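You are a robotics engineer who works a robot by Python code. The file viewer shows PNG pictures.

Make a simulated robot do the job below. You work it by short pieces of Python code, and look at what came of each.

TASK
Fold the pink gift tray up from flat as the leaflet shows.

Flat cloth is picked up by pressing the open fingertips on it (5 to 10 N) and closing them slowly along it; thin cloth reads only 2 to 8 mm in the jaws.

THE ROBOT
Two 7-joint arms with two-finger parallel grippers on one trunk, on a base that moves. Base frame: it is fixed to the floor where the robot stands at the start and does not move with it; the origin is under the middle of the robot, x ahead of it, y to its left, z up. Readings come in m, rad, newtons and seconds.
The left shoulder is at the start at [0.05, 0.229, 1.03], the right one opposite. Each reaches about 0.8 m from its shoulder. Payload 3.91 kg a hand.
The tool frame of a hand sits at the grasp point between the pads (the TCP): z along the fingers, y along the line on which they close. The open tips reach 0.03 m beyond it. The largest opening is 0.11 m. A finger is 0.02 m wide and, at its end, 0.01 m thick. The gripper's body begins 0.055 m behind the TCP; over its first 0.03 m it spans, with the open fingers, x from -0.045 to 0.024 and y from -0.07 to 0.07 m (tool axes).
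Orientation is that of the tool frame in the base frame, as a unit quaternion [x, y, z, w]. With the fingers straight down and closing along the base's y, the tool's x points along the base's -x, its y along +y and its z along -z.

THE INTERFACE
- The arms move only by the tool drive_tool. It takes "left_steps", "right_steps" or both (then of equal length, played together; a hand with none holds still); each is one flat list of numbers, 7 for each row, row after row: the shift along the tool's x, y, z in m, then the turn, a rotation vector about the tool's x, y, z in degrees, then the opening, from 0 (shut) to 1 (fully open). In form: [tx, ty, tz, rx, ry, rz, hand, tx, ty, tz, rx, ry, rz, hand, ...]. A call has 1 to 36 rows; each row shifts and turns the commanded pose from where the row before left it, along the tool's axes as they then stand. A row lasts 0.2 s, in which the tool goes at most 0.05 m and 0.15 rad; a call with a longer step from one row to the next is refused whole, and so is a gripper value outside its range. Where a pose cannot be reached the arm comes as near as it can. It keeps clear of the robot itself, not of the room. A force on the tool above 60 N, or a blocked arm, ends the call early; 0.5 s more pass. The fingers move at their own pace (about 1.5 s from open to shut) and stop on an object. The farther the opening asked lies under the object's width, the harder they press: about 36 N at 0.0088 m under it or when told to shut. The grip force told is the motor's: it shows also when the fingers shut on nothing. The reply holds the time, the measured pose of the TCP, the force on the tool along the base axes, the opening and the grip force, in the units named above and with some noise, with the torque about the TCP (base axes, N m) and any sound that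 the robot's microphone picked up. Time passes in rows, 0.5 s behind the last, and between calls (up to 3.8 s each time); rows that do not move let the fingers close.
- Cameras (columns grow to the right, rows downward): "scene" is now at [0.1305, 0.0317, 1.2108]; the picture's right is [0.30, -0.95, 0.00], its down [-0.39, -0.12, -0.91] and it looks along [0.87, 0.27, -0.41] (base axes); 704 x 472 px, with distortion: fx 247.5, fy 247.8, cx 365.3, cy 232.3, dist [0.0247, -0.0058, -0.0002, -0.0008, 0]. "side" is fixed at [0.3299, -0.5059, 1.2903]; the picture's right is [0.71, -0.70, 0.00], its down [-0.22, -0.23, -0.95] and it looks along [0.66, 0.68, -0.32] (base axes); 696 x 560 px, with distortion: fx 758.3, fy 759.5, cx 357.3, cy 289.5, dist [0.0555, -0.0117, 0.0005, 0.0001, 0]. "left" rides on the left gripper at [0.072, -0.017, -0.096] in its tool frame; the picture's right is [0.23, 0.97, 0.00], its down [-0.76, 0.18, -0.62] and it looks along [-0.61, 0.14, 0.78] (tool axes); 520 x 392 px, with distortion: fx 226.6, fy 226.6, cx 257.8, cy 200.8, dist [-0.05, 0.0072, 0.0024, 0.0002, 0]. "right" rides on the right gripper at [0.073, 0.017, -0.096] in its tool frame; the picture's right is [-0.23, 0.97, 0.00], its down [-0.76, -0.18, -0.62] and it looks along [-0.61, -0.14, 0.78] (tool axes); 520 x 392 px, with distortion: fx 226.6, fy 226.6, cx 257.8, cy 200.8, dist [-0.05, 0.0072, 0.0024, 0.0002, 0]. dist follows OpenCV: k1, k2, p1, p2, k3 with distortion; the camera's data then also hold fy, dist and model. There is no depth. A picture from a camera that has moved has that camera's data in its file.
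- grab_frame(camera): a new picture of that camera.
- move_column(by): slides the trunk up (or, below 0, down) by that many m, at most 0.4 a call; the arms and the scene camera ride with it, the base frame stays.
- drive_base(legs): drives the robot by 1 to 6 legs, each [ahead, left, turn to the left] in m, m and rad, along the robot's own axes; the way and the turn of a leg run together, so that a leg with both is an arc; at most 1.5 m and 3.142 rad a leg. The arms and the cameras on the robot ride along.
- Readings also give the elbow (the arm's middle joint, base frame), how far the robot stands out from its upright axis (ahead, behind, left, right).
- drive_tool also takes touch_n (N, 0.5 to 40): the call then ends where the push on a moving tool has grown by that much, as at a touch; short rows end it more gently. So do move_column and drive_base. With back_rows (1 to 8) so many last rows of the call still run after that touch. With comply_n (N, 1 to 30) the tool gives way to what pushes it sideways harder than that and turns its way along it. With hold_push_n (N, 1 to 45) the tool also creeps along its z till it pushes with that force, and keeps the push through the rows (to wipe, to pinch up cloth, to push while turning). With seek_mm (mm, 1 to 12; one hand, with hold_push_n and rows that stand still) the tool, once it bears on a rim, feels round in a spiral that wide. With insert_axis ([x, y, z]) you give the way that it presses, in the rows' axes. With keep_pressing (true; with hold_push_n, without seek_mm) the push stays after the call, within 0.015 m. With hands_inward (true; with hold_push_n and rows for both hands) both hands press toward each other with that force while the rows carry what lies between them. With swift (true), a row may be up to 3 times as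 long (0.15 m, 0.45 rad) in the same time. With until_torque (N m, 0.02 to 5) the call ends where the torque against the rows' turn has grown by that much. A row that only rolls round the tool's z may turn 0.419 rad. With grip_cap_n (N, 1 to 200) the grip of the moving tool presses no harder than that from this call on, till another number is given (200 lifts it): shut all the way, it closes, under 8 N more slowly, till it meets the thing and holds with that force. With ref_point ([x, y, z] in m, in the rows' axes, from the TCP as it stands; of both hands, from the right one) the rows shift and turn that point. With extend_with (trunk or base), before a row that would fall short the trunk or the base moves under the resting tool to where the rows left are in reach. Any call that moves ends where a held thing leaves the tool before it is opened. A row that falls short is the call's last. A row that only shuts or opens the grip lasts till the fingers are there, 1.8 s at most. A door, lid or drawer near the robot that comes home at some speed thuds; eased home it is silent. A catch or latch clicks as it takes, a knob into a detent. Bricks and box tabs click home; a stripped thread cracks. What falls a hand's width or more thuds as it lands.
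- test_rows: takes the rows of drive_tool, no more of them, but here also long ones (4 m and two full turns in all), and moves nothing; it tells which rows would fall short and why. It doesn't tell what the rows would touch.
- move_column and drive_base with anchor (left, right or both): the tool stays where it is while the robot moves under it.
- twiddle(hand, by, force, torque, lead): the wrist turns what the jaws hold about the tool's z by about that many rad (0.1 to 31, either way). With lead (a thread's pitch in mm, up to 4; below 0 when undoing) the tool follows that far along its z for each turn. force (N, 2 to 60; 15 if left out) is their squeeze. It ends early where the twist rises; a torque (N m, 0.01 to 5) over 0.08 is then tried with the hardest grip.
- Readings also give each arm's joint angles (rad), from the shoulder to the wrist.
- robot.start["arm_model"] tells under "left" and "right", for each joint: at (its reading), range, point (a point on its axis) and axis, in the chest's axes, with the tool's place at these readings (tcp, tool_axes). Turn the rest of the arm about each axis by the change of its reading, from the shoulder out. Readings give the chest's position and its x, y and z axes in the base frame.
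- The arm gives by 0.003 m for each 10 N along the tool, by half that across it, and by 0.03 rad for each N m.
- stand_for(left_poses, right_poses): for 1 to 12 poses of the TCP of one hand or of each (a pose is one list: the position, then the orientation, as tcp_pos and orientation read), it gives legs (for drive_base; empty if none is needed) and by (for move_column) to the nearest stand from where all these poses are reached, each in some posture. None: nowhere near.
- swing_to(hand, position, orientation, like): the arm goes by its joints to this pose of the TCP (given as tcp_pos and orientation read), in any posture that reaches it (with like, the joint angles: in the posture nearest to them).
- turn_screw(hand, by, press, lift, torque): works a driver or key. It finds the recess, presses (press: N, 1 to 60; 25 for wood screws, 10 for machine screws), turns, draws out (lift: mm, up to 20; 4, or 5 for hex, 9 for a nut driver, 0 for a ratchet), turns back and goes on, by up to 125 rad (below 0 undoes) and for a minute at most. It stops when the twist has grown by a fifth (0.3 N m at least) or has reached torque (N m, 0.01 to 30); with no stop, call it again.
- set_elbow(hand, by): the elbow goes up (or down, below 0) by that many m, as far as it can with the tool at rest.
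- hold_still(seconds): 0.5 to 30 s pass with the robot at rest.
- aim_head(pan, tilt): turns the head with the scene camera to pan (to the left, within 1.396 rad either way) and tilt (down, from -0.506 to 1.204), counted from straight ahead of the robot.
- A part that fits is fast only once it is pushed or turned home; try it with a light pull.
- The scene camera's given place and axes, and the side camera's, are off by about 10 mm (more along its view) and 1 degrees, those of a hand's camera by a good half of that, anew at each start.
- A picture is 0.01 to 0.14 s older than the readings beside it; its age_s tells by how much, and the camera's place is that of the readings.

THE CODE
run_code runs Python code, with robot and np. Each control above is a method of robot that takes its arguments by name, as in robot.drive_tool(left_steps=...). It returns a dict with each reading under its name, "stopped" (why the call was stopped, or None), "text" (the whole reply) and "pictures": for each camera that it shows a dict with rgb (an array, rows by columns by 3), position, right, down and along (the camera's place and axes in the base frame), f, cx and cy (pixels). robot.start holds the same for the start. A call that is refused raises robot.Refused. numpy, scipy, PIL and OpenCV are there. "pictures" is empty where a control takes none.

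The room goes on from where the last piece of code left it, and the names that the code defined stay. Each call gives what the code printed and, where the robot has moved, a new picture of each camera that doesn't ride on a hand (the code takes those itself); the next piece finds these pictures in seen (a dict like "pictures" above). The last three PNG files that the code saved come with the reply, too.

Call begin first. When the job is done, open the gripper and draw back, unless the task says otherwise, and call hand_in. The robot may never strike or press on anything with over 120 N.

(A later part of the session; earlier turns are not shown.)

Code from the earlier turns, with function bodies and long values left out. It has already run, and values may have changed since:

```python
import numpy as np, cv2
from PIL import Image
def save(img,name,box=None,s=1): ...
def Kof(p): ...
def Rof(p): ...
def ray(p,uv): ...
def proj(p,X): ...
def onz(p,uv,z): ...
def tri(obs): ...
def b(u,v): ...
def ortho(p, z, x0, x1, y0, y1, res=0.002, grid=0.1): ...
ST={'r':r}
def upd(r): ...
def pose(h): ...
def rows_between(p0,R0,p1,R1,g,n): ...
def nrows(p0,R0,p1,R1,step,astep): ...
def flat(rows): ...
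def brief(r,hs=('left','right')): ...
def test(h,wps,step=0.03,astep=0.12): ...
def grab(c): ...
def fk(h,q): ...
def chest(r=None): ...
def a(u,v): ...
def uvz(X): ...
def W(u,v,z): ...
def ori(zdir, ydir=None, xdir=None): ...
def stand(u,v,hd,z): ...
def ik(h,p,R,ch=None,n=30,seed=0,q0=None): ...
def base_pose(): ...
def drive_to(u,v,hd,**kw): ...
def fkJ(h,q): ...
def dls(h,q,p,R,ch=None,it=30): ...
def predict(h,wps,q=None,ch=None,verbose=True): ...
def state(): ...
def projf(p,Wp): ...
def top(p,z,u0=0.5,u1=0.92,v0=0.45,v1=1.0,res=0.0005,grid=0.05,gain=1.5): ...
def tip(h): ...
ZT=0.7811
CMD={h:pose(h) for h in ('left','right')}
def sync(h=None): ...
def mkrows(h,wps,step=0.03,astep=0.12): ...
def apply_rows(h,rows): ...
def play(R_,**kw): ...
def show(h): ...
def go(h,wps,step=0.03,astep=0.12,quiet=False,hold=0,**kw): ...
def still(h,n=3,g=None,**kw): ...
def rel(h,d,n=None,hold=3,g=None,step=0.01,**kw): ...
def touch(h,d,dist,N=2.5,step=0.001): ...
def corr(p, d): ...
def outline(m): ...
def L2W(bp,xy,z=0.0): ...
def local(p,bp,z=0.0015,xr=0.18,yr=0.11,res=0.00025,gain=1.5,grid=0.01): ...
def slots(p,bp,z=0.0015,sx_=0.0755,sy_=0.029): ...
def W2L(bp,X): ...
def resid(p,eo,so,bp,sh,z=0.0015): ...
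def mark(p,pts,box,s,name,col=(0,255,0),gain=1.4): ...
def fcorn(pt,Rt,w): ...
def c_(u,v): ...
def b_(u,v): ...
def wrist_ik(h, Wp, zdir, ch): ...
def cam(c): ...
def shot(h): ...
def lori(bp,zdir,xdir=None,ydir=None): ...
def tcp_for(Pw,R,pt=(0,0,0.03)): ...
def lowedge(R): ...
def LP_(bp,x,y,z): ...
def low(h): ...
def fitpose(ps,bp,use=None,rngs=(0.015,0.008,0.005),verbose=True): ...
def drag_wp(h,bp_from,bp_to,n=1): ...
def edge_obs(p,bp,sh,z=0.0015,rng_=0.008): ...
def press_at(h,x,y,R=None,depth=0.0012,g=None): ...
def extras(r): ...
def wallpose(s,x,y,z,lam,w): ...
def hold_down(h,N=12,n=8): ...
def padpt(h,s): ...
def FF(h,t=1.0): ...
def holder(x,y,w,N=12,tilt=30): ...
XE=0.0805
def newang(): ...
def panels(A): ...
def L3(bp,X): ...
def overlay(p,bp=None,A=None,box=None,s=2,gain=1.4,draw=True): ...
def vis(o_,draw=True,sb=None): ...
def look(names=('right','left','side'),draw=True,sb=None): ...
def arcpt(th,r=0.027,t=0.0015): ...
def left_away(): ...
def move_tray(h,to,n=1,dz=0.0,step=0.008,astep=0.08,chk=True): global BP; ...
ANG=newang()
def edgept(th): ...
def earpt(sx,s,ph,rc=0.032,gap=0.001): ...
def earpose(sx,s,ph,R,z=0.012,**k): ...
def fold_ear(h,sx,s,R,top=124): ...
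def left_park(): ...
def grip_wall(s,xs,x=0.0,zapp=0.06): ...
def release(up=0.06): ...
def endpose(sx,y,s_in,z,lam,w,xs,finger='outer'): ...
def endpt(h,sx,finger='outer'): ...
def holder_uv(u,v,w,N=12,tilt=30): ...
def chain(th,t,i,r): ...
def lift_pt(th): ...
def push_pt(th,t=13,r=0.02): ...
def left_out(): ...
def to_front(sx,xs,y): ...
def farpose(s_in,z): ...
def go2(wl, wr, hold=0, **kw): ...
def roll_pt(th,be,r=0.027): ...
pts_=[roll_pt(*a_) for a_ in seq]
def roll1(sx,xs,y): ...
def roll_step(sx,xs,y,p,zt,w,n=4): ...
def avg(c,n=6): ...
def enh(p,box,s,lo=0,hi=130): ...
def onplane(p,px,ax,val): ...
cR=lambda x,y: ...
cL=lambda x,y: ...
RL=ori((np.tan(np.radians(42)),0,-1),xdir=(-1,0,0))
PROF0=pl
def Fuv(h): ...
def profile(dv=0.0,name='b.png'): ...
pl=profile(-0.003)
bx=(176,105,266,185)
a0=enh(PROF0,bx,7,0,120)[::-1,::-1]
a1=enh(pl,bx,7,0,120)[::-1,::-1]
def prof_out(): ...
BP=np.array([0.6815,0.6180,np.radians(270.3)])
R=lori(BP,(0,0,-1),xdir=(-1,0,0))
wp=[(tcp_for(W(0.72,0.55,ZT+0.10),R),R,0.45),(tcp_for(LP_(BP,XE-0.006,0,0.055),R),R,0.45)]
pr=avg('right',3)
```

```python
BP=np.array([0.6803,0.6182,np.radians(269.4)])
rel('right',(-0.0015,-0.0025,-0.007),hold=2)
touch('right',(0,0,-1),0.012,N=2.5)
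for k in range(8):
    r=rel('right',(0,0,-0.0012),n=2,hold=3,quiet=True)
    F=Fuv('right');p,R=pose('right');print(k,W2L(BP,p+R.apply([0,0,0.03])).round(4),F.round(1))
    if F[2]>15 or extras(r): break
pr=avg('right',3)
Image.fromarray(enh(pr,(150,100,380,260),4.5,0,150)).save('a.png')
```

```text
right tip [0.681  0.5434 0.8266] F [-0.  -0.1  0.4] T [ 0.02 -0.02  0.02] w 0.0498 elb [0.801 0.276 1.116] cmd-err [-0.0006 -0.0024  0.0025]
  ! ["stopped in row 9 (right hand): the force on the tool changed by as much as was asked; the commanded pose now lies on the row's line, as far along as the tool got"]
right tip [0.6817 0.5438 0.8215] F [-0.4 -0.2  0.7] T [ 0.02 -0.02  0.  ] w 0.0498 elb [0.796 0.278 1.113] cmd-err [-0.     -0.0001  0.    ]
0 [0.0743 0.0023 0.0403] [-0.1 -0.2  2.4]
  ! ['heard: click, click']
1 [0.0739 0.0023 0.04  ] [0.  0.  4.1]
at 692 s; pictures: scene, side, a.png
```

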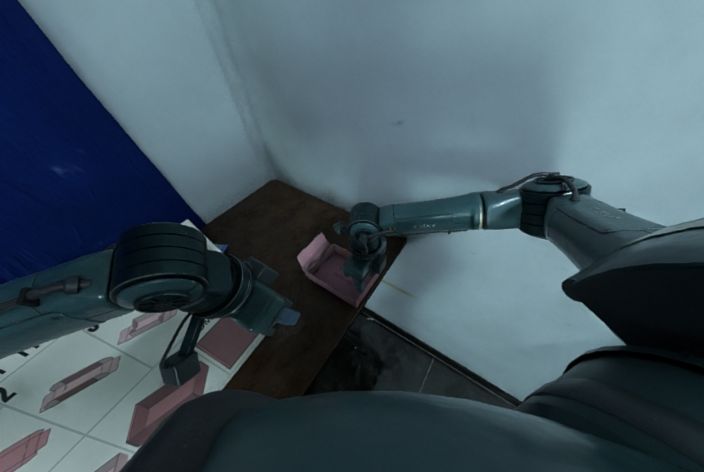

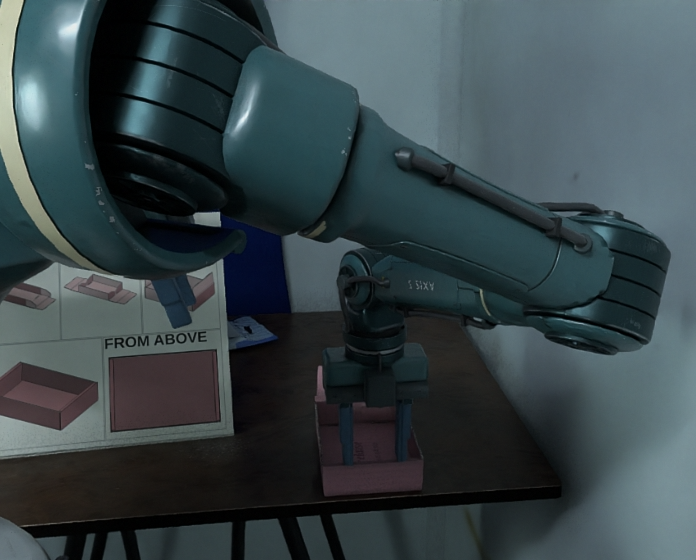

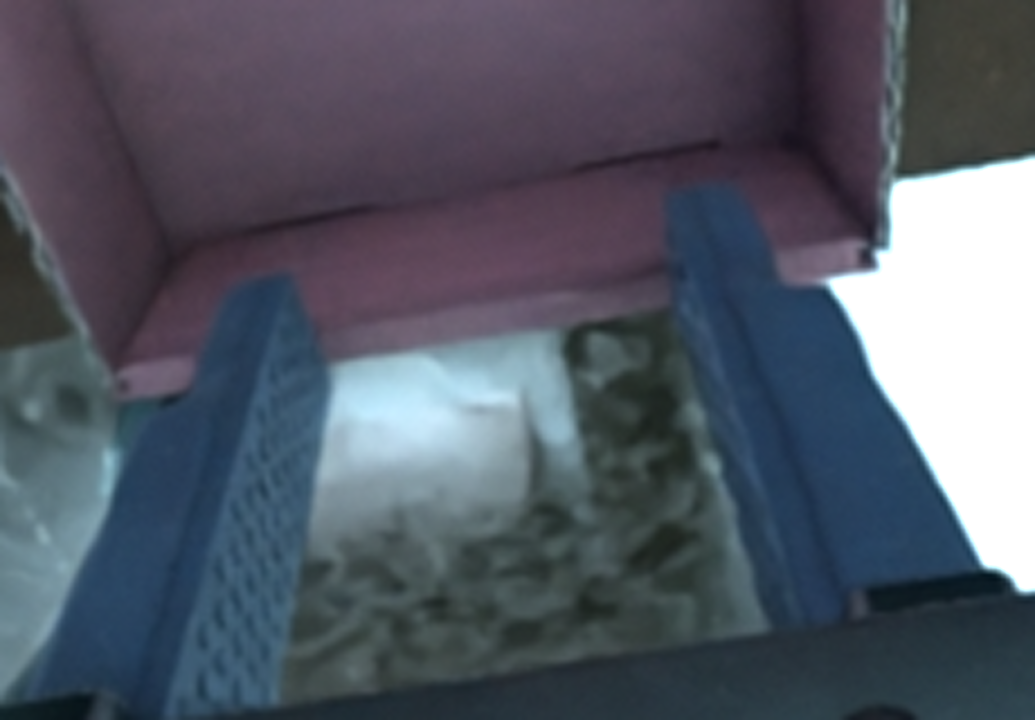

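```python
for k in range(3):
    r=rel('right',(0,0,-0.0010),n=2,hold=3,quiet=True)
    F=Fuv('right');p,R=pose('right');print(k,W2L(BP,p+R.apply([0,0,0.03])).round(4),F.round(1))
    if F[2]>8 or extras(r): break
rel('right',(0,0,0.008),n=4,hold=1)
rel('right',(0,0.0,0.012),hold=3,g=0.9)
r=robot.hold_still(seconds=2);upd(r);print(extras(r))
pr=avg('right',5)
Image.fromarray(enh(pr,(130,80,380,260),4,0,150)).save('a.png')
```

```text
0 [0.0737 0.002  0.04  ] [ 0.1 -0.2  6.6]
1 [0.0737 0.002  0.04  ] [-0.3 -0.7  8.7]
right tip [0.6806 0.5452 0.8244] F [-0.4  0.5  0.1] T [-0.02 -0.    0.01] w 0.0498 elb [0.796 0.276 1.116] cmd-err [ 0.0011 -0.0015  0.0007]
right tip [0.681  0.5433 0.8372] F [ 0.5  0.5 -0.3] T [-0.01 -0.05 -0.03] w 0.0988 elb [0.8   0.273 1.121] cmd-err [ 0.0006  0.0003 -0.0001]
[]
at 698 s; pictures: scene, side, a.png
```

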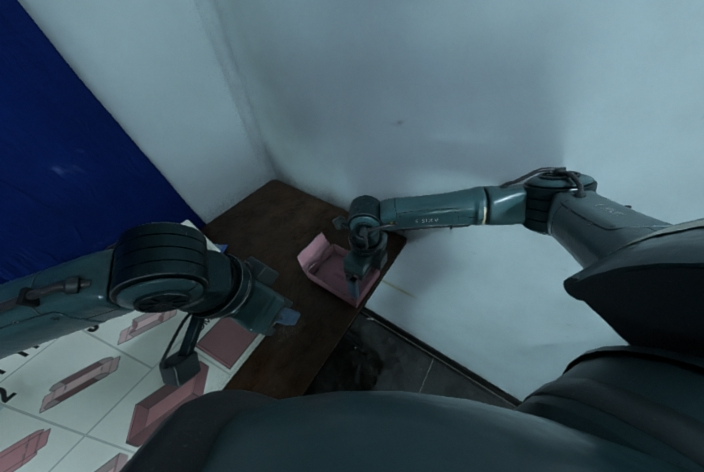

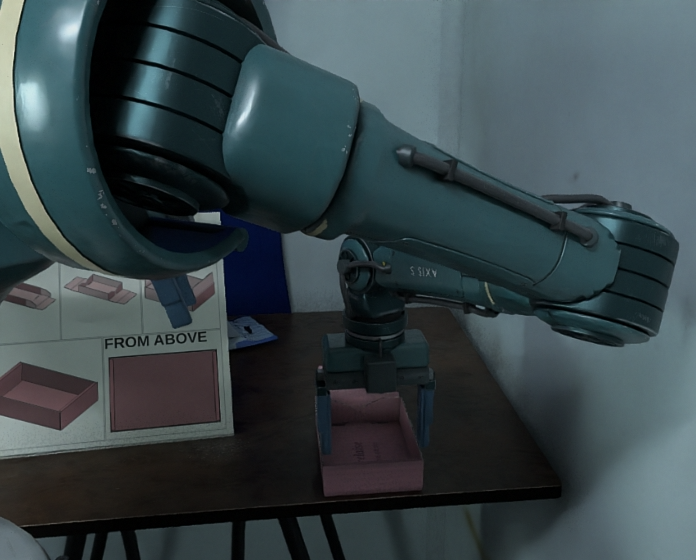

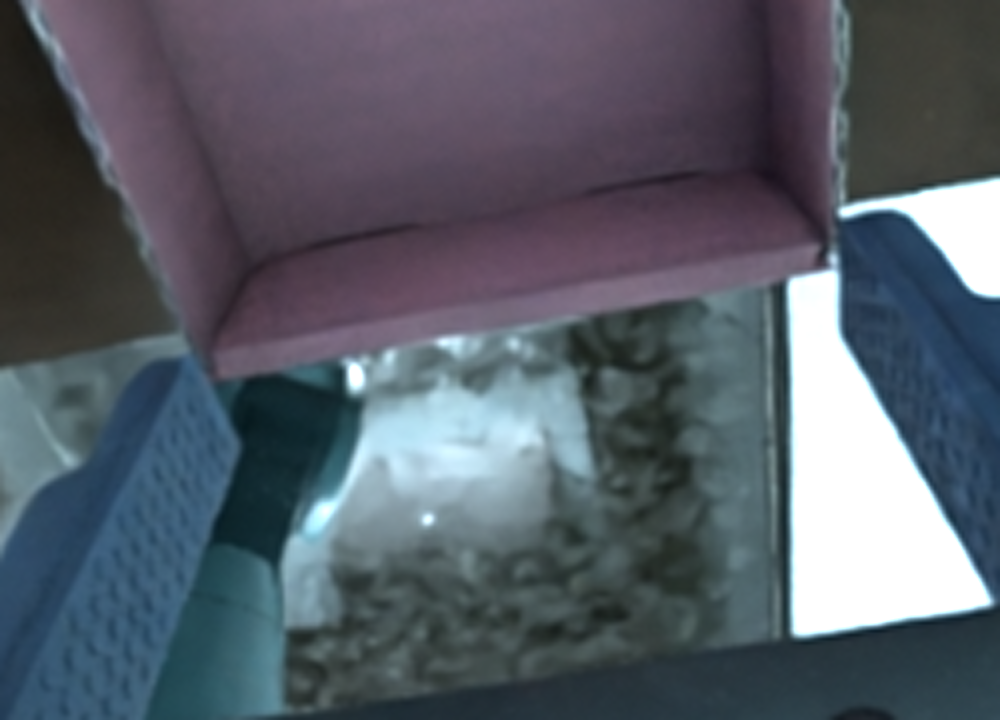

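```python
still('right',1,grip_cap_n=15)
rel('right',(0,0.01,0.012),hold=0,g=0.25,quiet=True)
grip_wall(1,-1)
_=look(('right','side'),True,sb=(250,330,530,560))
```

```text
right q [ 1.09  0.58 -1.42  1.37 -1.94  1.37  0.24] elbow [0.786 0.328 1.127] wrist [0.738 0.618 1.061] max u 0.797 err 0.0000
right tip [0.7373 0.6174 0.7934] F [-0.1  0.5  1.1] T [0.02 0.01 0.  ] w 0.028 elb [0.772 0.335 1.106] cmd-err [0.0002 0.     0.0007]
right tip [0.7363 0.6179 0.7947] F [ 0.1  0.4 -0.2] T [-0.01 -0.01 -0.04] w 0.0015 elb [0.772 0.335 1.106] cmd-err [ 0.0011 -0.0004 -0.0006]
grip 15.6
at 705 s; pictures: scene, side, a.png, b.png
```

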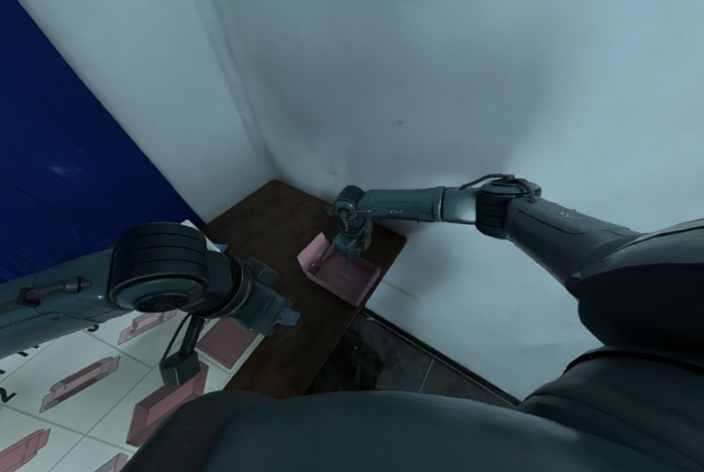

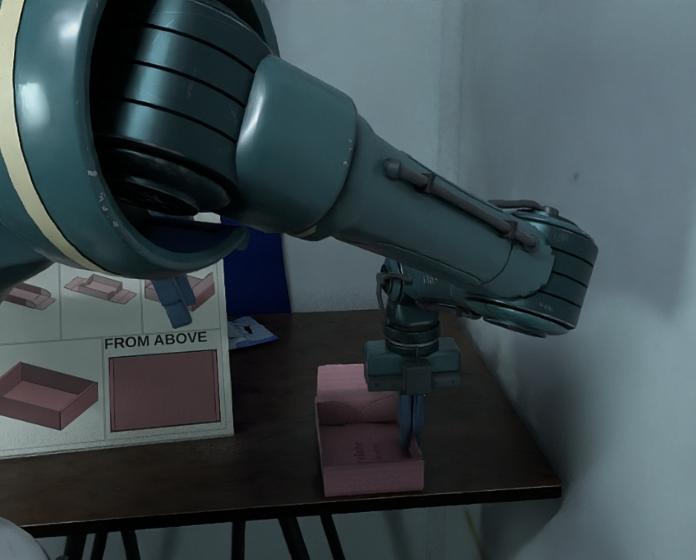

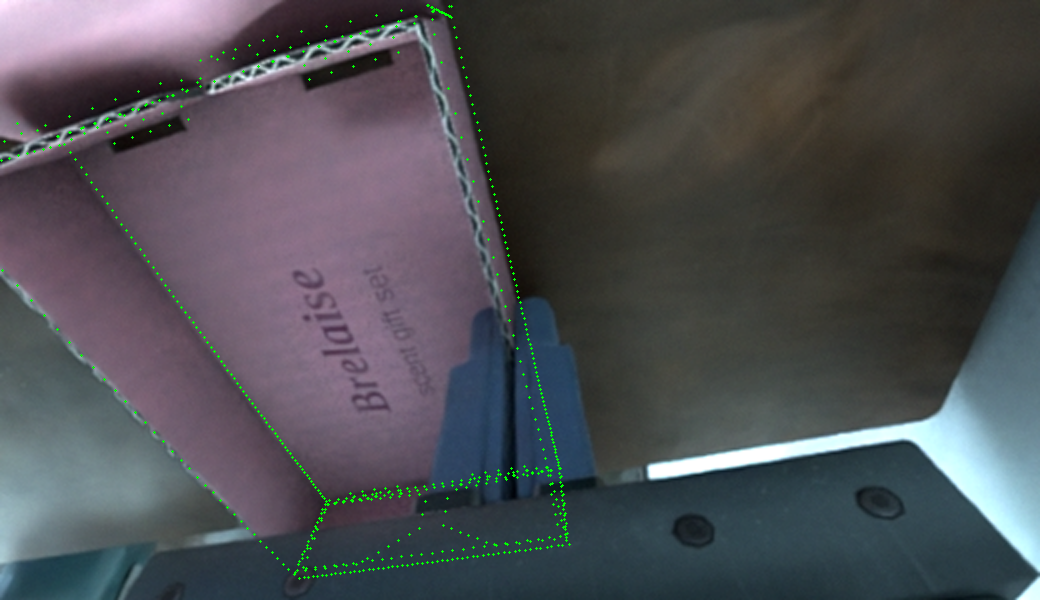

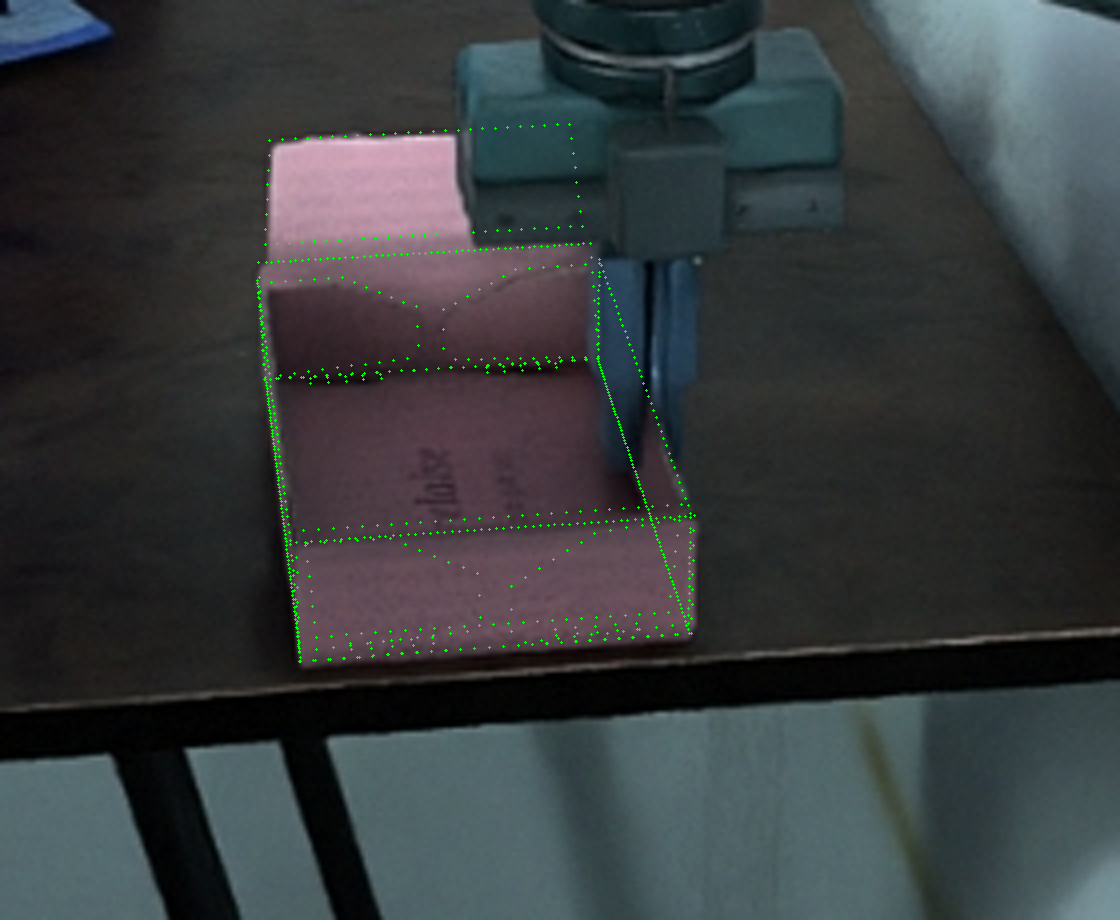

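```python
move_tray('right',(0.695,0.632,BP[2]),n=1,dz=0.0007)
move_tray('right',(0.705,0.628,np.radians(360)),n=8,dz=0.0)
release()
show('right')
_=look(('right','side'),True,sb=(230,330,530,560))
```

```text
right q [ 1.04  0.49 -1.43  1.14 -1.95  1.28  0.13] elbow [0.767 0.346 1.108] wrist [0.752 0.631 1.015] max u 0.767 err 0.0000
right tip [0.7513 0.6326 0.7942] F [-0.4 -0.4  1.3] T [ 0.01 -0.05 -0.02] w 0.0015 elb [0.767 0.343 1.109] cmd-err [ 0.0009 -0.0013  0.0006]
right q [ 1.13  0.27 -1.56  0.94 -1.87  1.24 -1.42] elbow [0.728 0.404 1.118] wrist [0.705 0.685 1.015] max u 0.763 err 0.0002
right tip [0.7036 0.6852 0.7937] F [-0.3 -0.9  0.2] T [0.02 0.   0.  ] w 0.0015 elb [0.725 0.405 1.12 ] cmd-err [ 0.0015 -0.      0.0011]
right tip [0.704  0.6861 0.8543] F [0.4 0.8 0.2] T [0.   0.01 0.  ] w 0.0276 elb [0.747 0.398 1.145] cmd-err [ 0.0012 -0.0009  0.0005]
right tip [0.704  0.6861 0.8543] F [0.4 0.8 0.2] T [0.   0.01 0.  ] w 0.0276 elb [0.747 0.398 1.145] cmd-err [ 0.0012 -0.0009  0.0005]
at 715 s; pictures: scene, side, a.png, b.png
```

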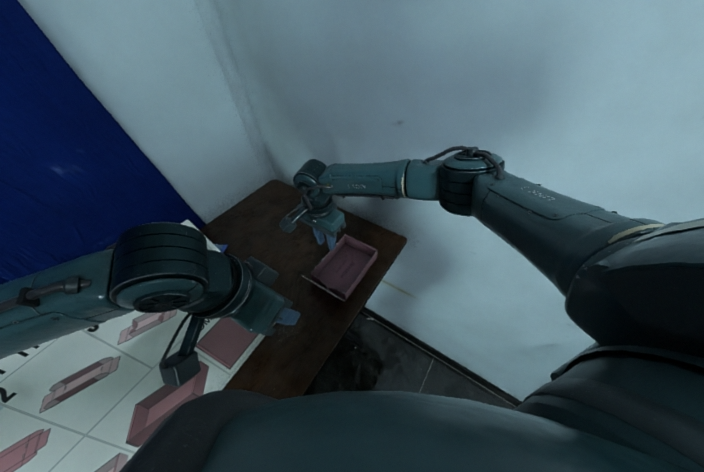

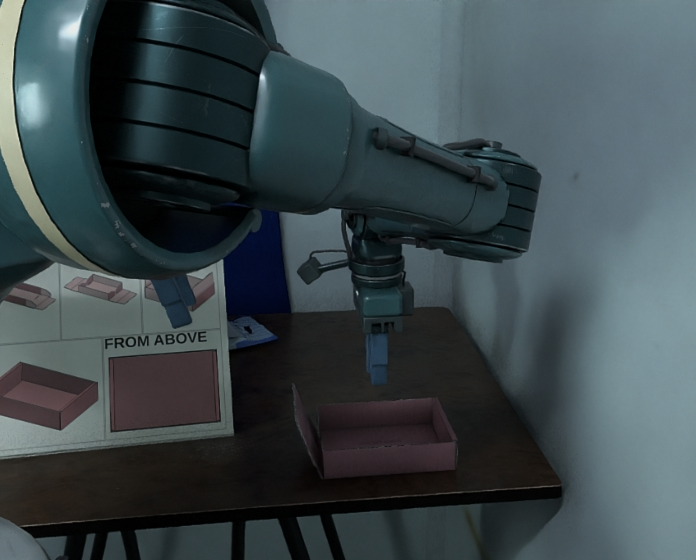

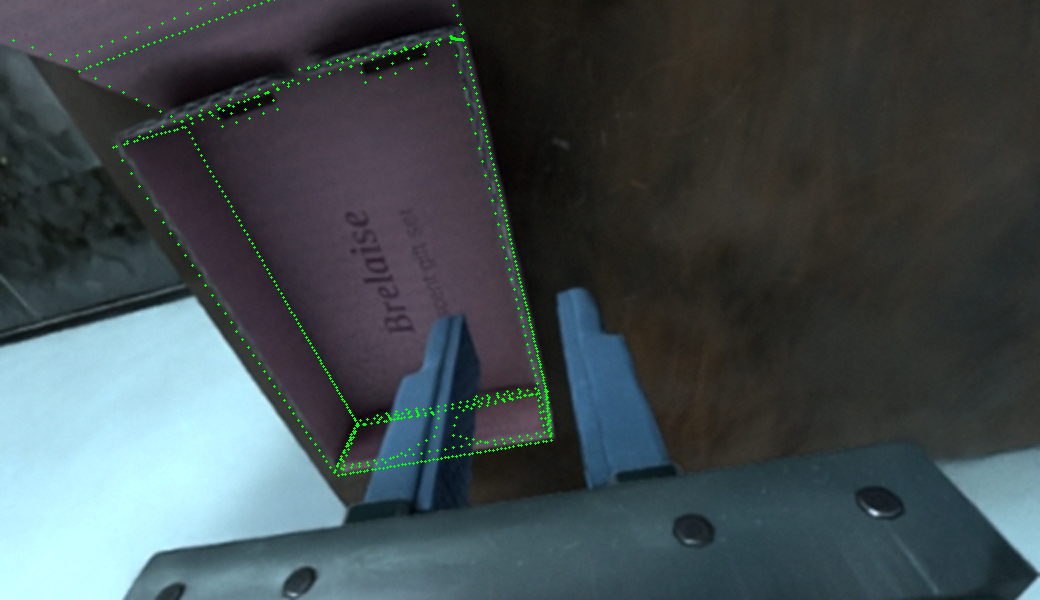

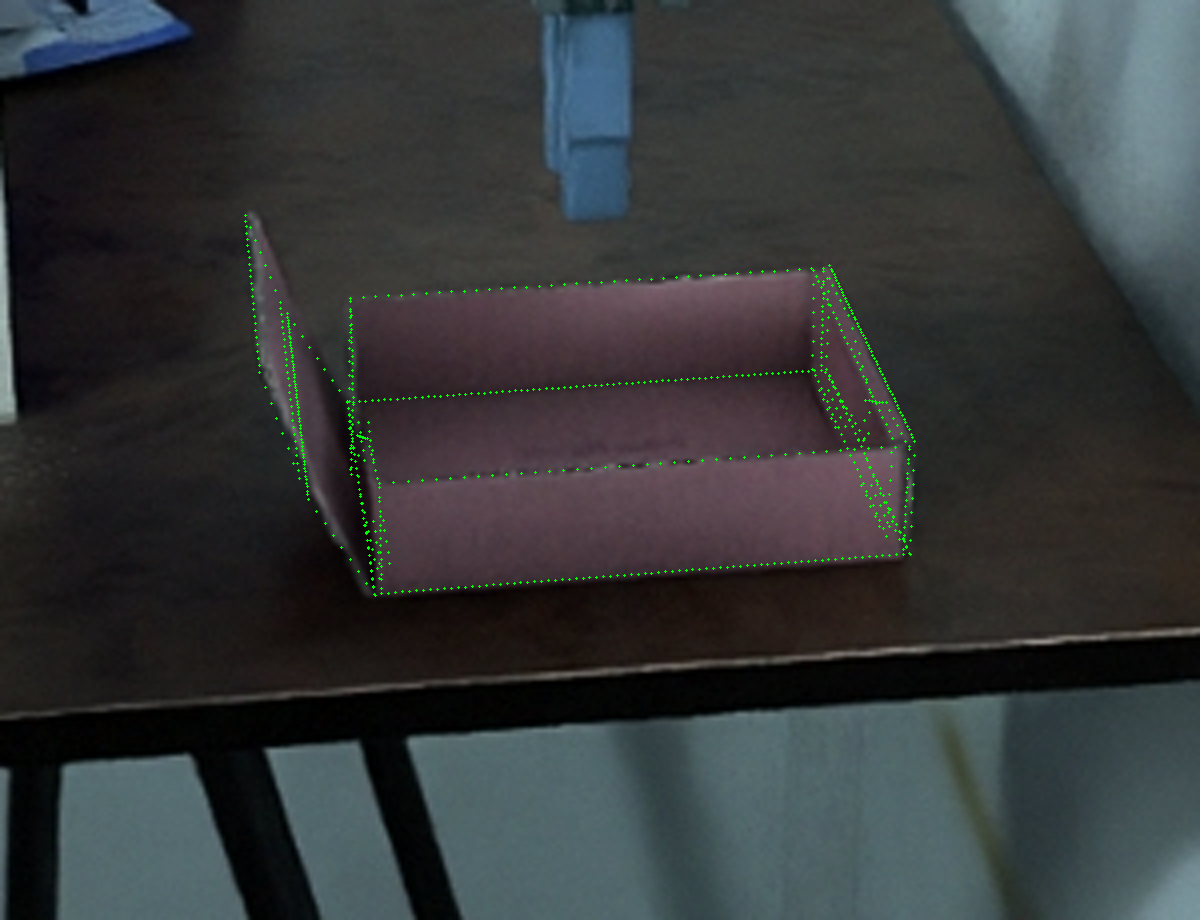

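```python
BP=np.array([0.705,0.6278,0.0])
R1=ori((0,0,-1),xdir=(0,1,0));R2=ori((0,0,-1),xdir=(1,0,0))
wp=[(tcp_for(W(0.71,0.635,ZT+0.085),R1),R1,0.25),(tcp_for(W(0.708,0.575,ZT+0.075),R2),R2,0.25)]
q,mu,me=predict('right',wp);assert mu<0.83
go('right',wp,hold=1)
grip_wall(-1,1)
move_tray('right',(0.700,0.632,0.0),n=1,dz=0.0007)
move_tray('right',(0.681,0.626,np.radians(90)),n=8,dz=0.0)
move_tray('right',(0.681,0.622,np.radians(90)),n=1,dz=-0.0005)
release()
ANG['o'][1]=90;ANG['t'][1]=90;ANG['i'][1]=90
_=look(('right','side'),True,sb=(250,330,530,560))
```

```text
right q [ 0.94  0.67 -1.25  1.64 -2.06  1.51  1.91] elbow [0.79  0.287 1.105] wrist [0.708 0.575 1.076] max u 0.790 err 0.0001
right tip [0.7066 0.5765 0.8545] F [0.  0.3 0.2] T [-0.02 -0.02  0.02] w 0.0276 elb [0.788 0.286 1.101] cmd-err [ 0.0014 -0.0015  0.0016]
right q [ 0.91  0.67 -1.25  1.63 -2.08  1.48  1.91] elbow [0.787 0.283 1.097] wrist [0.705 0.571 1.061] max u 0.787 err 0.0000
right tip [0.7034 0.5731 0.7921] F [ 0.6 -0.1  0.1] T [ 0.   -0.02 -0.02] w 0.0276 elb [0.775 0.286 1.079] cmd-err [ 0.0016 -0.0024  0.002 ]
right tip [0.7037 0.5731 0.7939] F [-0.   0.4  0.4] T [0.07 0.01 0.01] w 0.0015 elb [0.775 0.286 1.079] cmd-err [ 0.0012 -0.0024  0.0002]
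grip 14.7
right q [ 0.85  0.61 -1.29  1.52 -2.14  1.39  1.88] elbow [0.773 0.29  1.079] wrist [0.7   0.575 1.015] max u 0.773 err 0.0000
right tip [0.6983 0.5757 0.7948] F [-0.7 -0.1  0.6] T [-0.01 -0.06 -0.01] w 0.0015 elb [0.77  0.288 1.078] cmd-err [ 0.0017 -0.0008  0.    ]
right q [ 1.04  0.5  -1.46  1.21 -1.96  1.28  0.17] elbow [0.769 0.342 1.109] wrist [0.738 0.626 1.015] max u 0.781 err 0.0002
right tip [0.7394 0.6276 0.7953] F [-0.5 -0.4  0.5] T [-0.01  0.01 -0.01] w 0.0015 elb [0.768 0.339 1.108] cmd-err [-0.0012 -0.0017 -0.0005]
right q [ 1.03  0.51 -1.45  1.23 -1.97  1.28  0.18] elbow [0.771 0.338 1.107] wrist [0.738 0.622 1.014] max u 0.771 err 0.0001
right tip [0.7391 0.6214 0.7936] F [ 0.  -1.5  0.2] T [0.05 0.01 0.03] w 0.0015 elb [0.77  0.339 1.106] cmd-err [-0.0009  0.0005  0.0007]
right tip [0.7374 0.6221 0.854 ] F [-0.5 -0.1  1. ] T [ 0.   -0.04 -0.03] w 0.0276 elb [0.786 0.332 1.133] cmd-err [ 0.0008 -0.0002  0.0003]
at 735 s; pictures: scene, side, a.png, b.png
```

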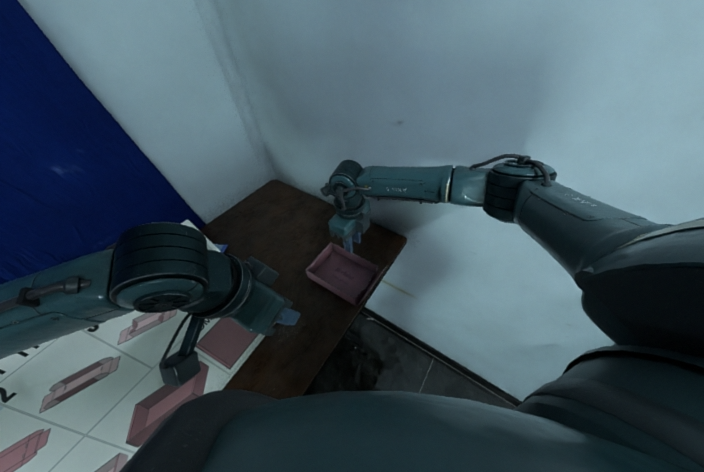

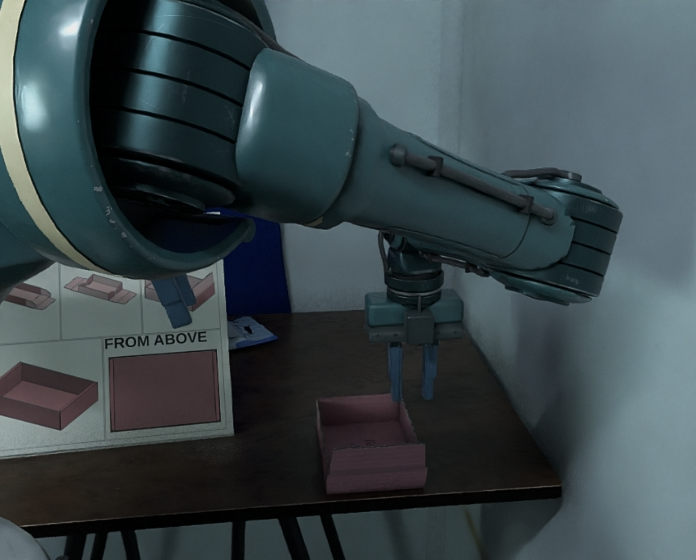

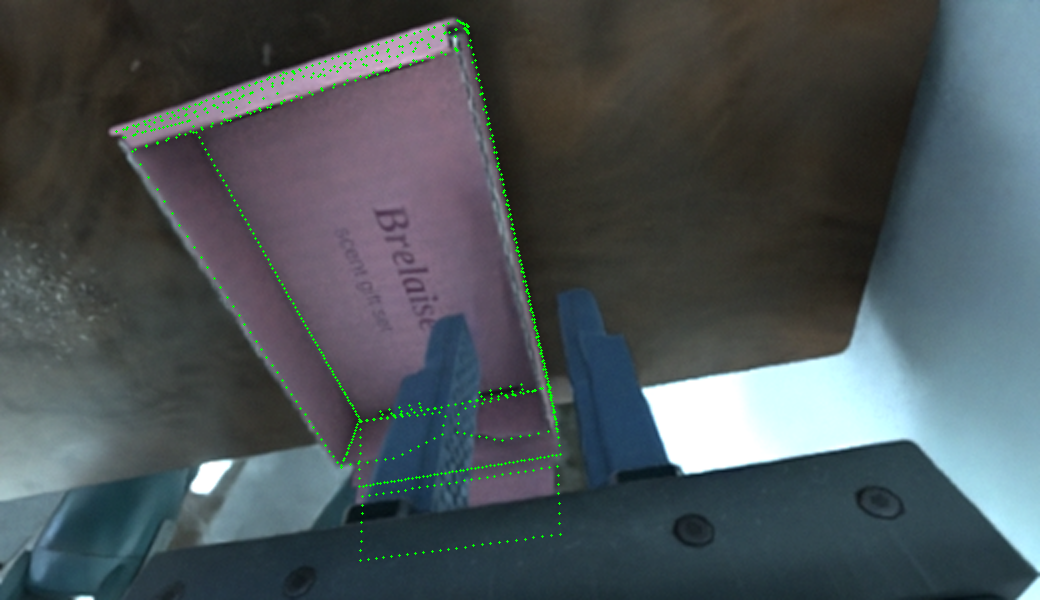

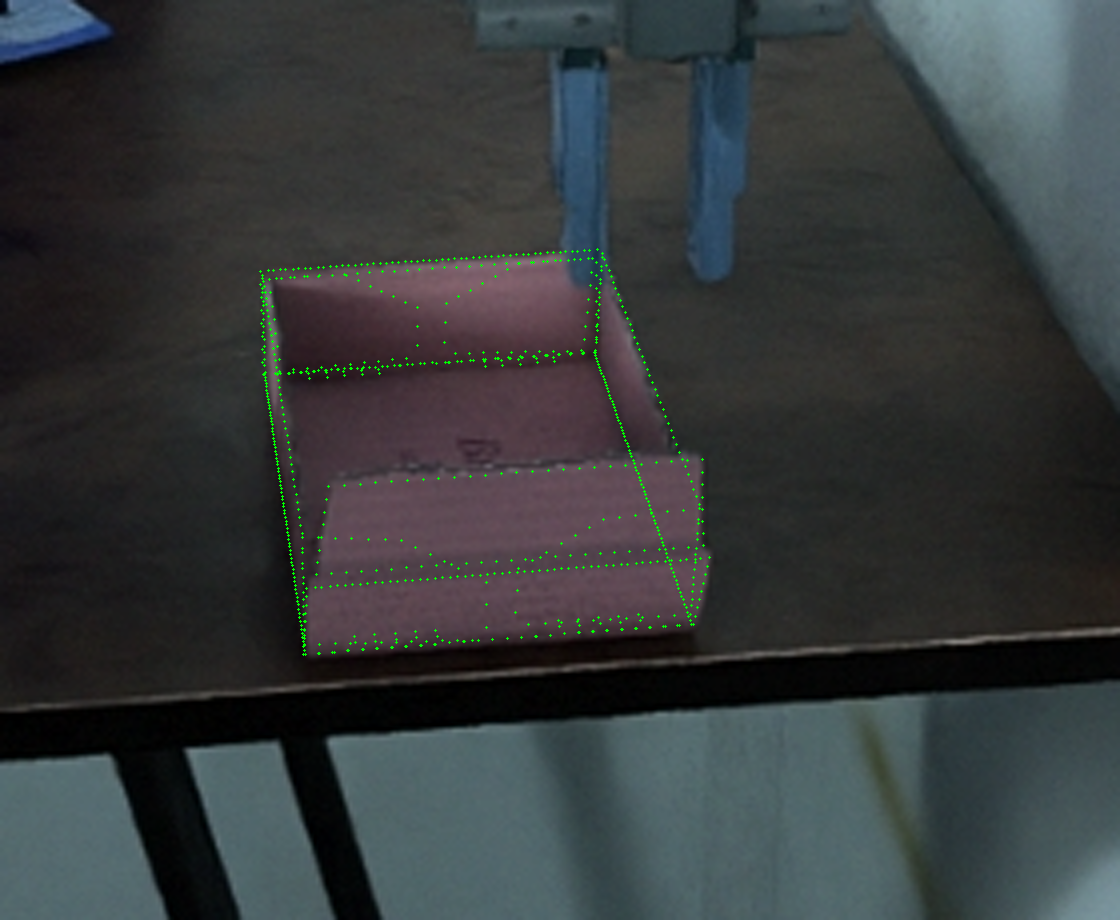

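```python
BP=np.array([0.6812,0.6215,np.radians(90)])
print(np.round(pts_,4))
sx,xs,yy=-1,-1,-0.022
R1=ori((0,0,-1),xdir=(0.7,0.7,0))
wp=[(tcp_for(W(0.73,0.59,ZT+0.11),R1),R1,0.27),endpose(sx,yy,-0.052,0.105,0,0.03,xs,'inner')]
q,mu,me=predict('right',wp);assert mu<0.83 and me<0.002
go('right',wp,hold=1)
go('right',[endpose(sx,yy,-0.052,0.062,0,0.03,xs,'inner')],step=0.012,hold=3)
print(endpt('right',sx,'inner'))
holder_uv(0.657,0.649,0.05,N=15)
_=look(('left','right','side'),True,sb=(250,330,530,560))
```

```text
[[-0.0281  0.067 ]
 [-0.0155  0.0706]
 [-0.0036  0.0719]
 [ 0.0072  0.0714]
 [ 0.0141  0.0698]
 [ 0.0195  0.0665]
 [ 0.0242  0.0621]
 [ 0.0279  0.057 ]
 [ 0.0305  0.0512]
 [ 0.0317  0.0461]]
right q [ 0.88  0.99 -1.25  2.05 -2.01  1.5   2.02] elbow [0.816 0.197 1.136] wrist [0.703 0.474 1.106] max u 0.816 err 0.0002
right tip [0.7011 0.4748 0.885 ] F [-0.7 -0.6 -0.6] T [ 0.01 -0.02  0.02] w 0.0296 elb [0.817 0.199 1.138] cmd-err [ 0.0021 -0.0007  0.0011]
right tip [0.701  0.4725 0.843 ] F [-0.1  0.8 -0.8] T [-0.01  0.01  0.02] w 0.0296 elb [0.81  0.199 1.12 ] cmd-err [0.0023 0.0015 0.0001]
[-0.0537  0.0619 -0.0198]
left q [ 1.03  0.13 -1.56  1.28  0.94 -0.86  0.25] elbow [0.265 0.688 1.09 ] wrist [0.556 0.649 1.022] max u 0.556 err 0.0000
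  ! ["stopped in row 9 (left hand): the force on the tool changed by as much as was asked; the commanded pose now lies on the row's line, as far along as the tool got"]
left tip [0.6664 0.6481 0.7875] F [-0.1 -0.4 -0.4] T [ 0.04  0.   -0.01] w 0.0493 elb [0.274 0.673 1.073] cmd-err [0. 0. 0.]
left tip [0.6679 0.6492 0.7869] F [-3.7  0.9 13.6] T [-0.11  0.04 -0.06] w 0.0491 elb [0.272 0.672 1.073] cmd-err [0. 0. 0.]
at 749 s; pictures: scene, side, a.png, b.png
```

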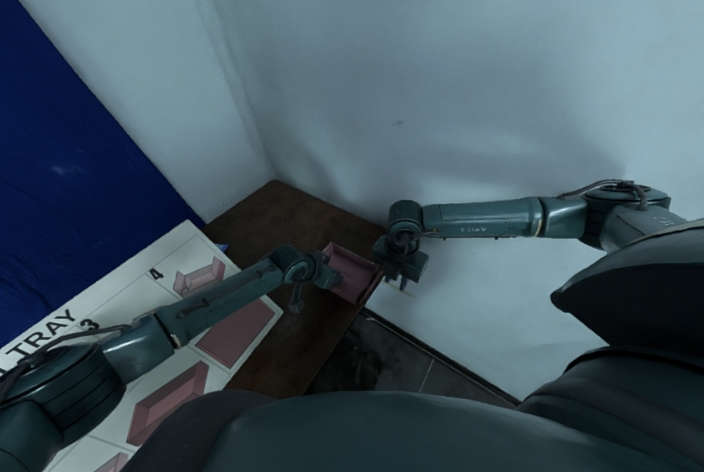

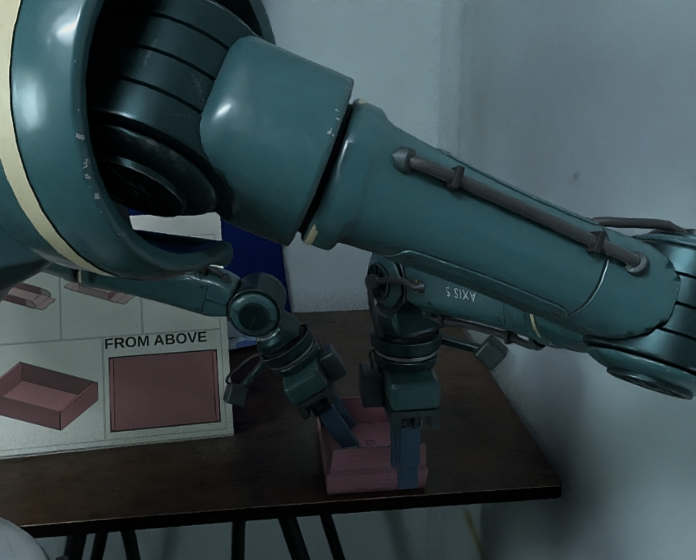

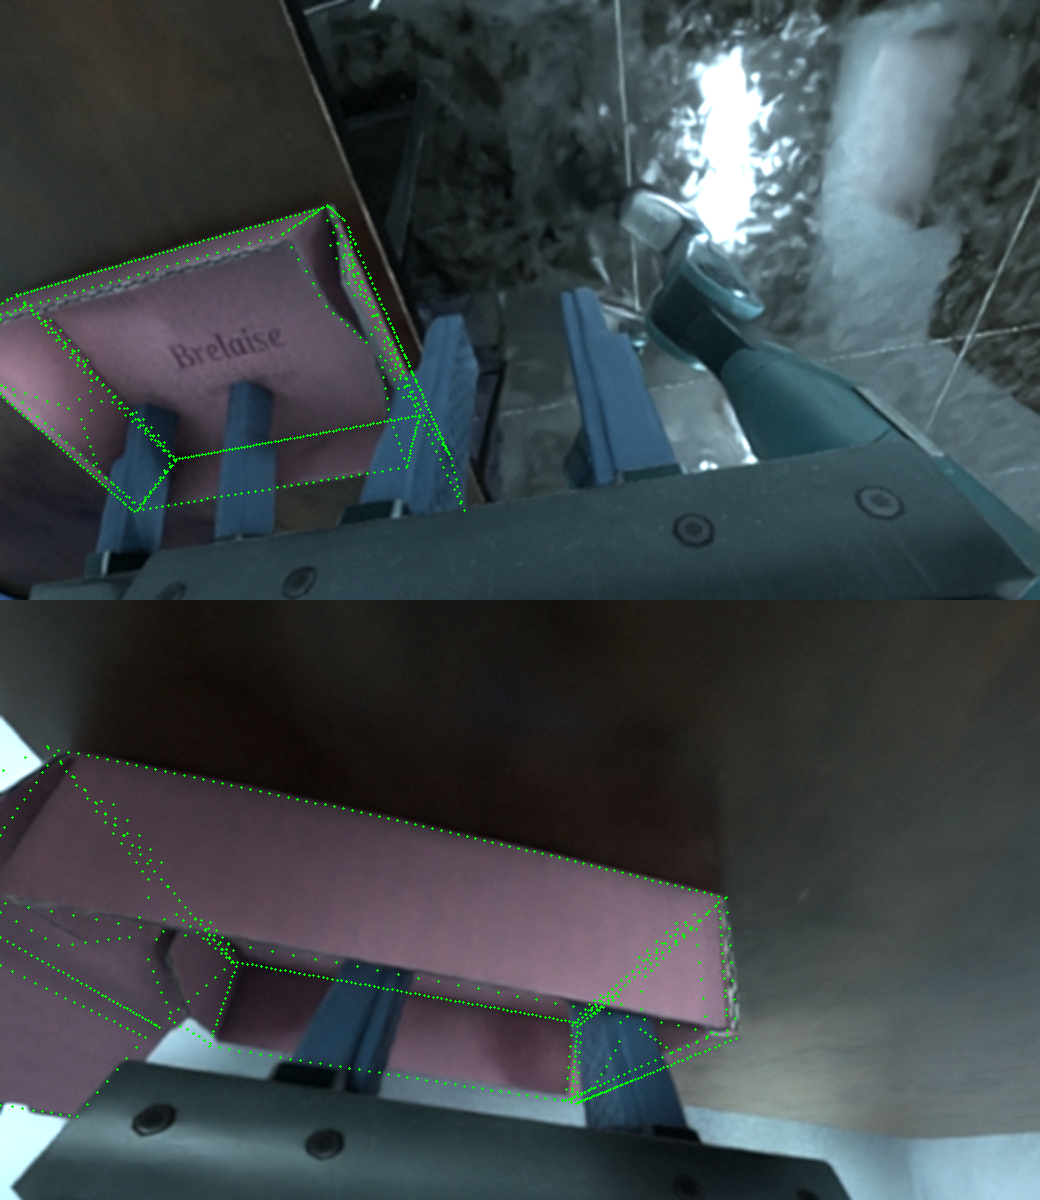

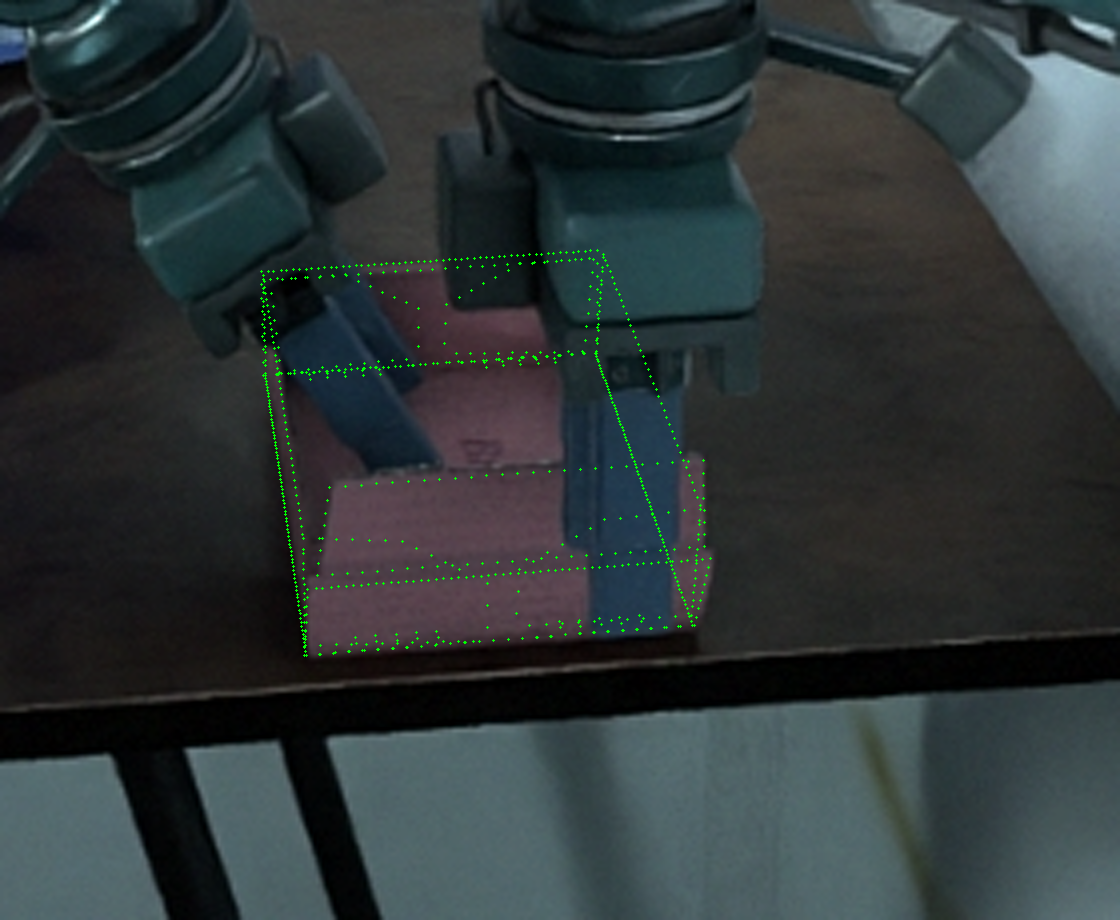

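```python
roll1(sx,xs,yy)
ANG['o'][-1]=90;ANG['t'][-1]=50;ANG['i'][-1]=35
_=look(('left','right','side'),False,sb=(250,330,530,560))
```

```text
right tip [0.7017 0.5352 0.8474] F [-0.4 -1.1  0.4] T [-0.02  0.03  0.  ] w 0.0295 elb [0.798 0.253 1.106] cmd-err [0.0016 0.0004 0.0002]
[ 0.0089  0.0663 -0.0205]
right tip [0.703  0.5464 0.8273] F [-1.   0.4  1. ] T [0.03 0.06 0.04] w 0.0298 elb [0.792 0.264 1.102] cmd-err [ 0.0002  0.0014 -0.0001]
[ 0.0203  0.0462 -0.0219]
at 760 s; pictures: scene, side, a.png, b.png
```

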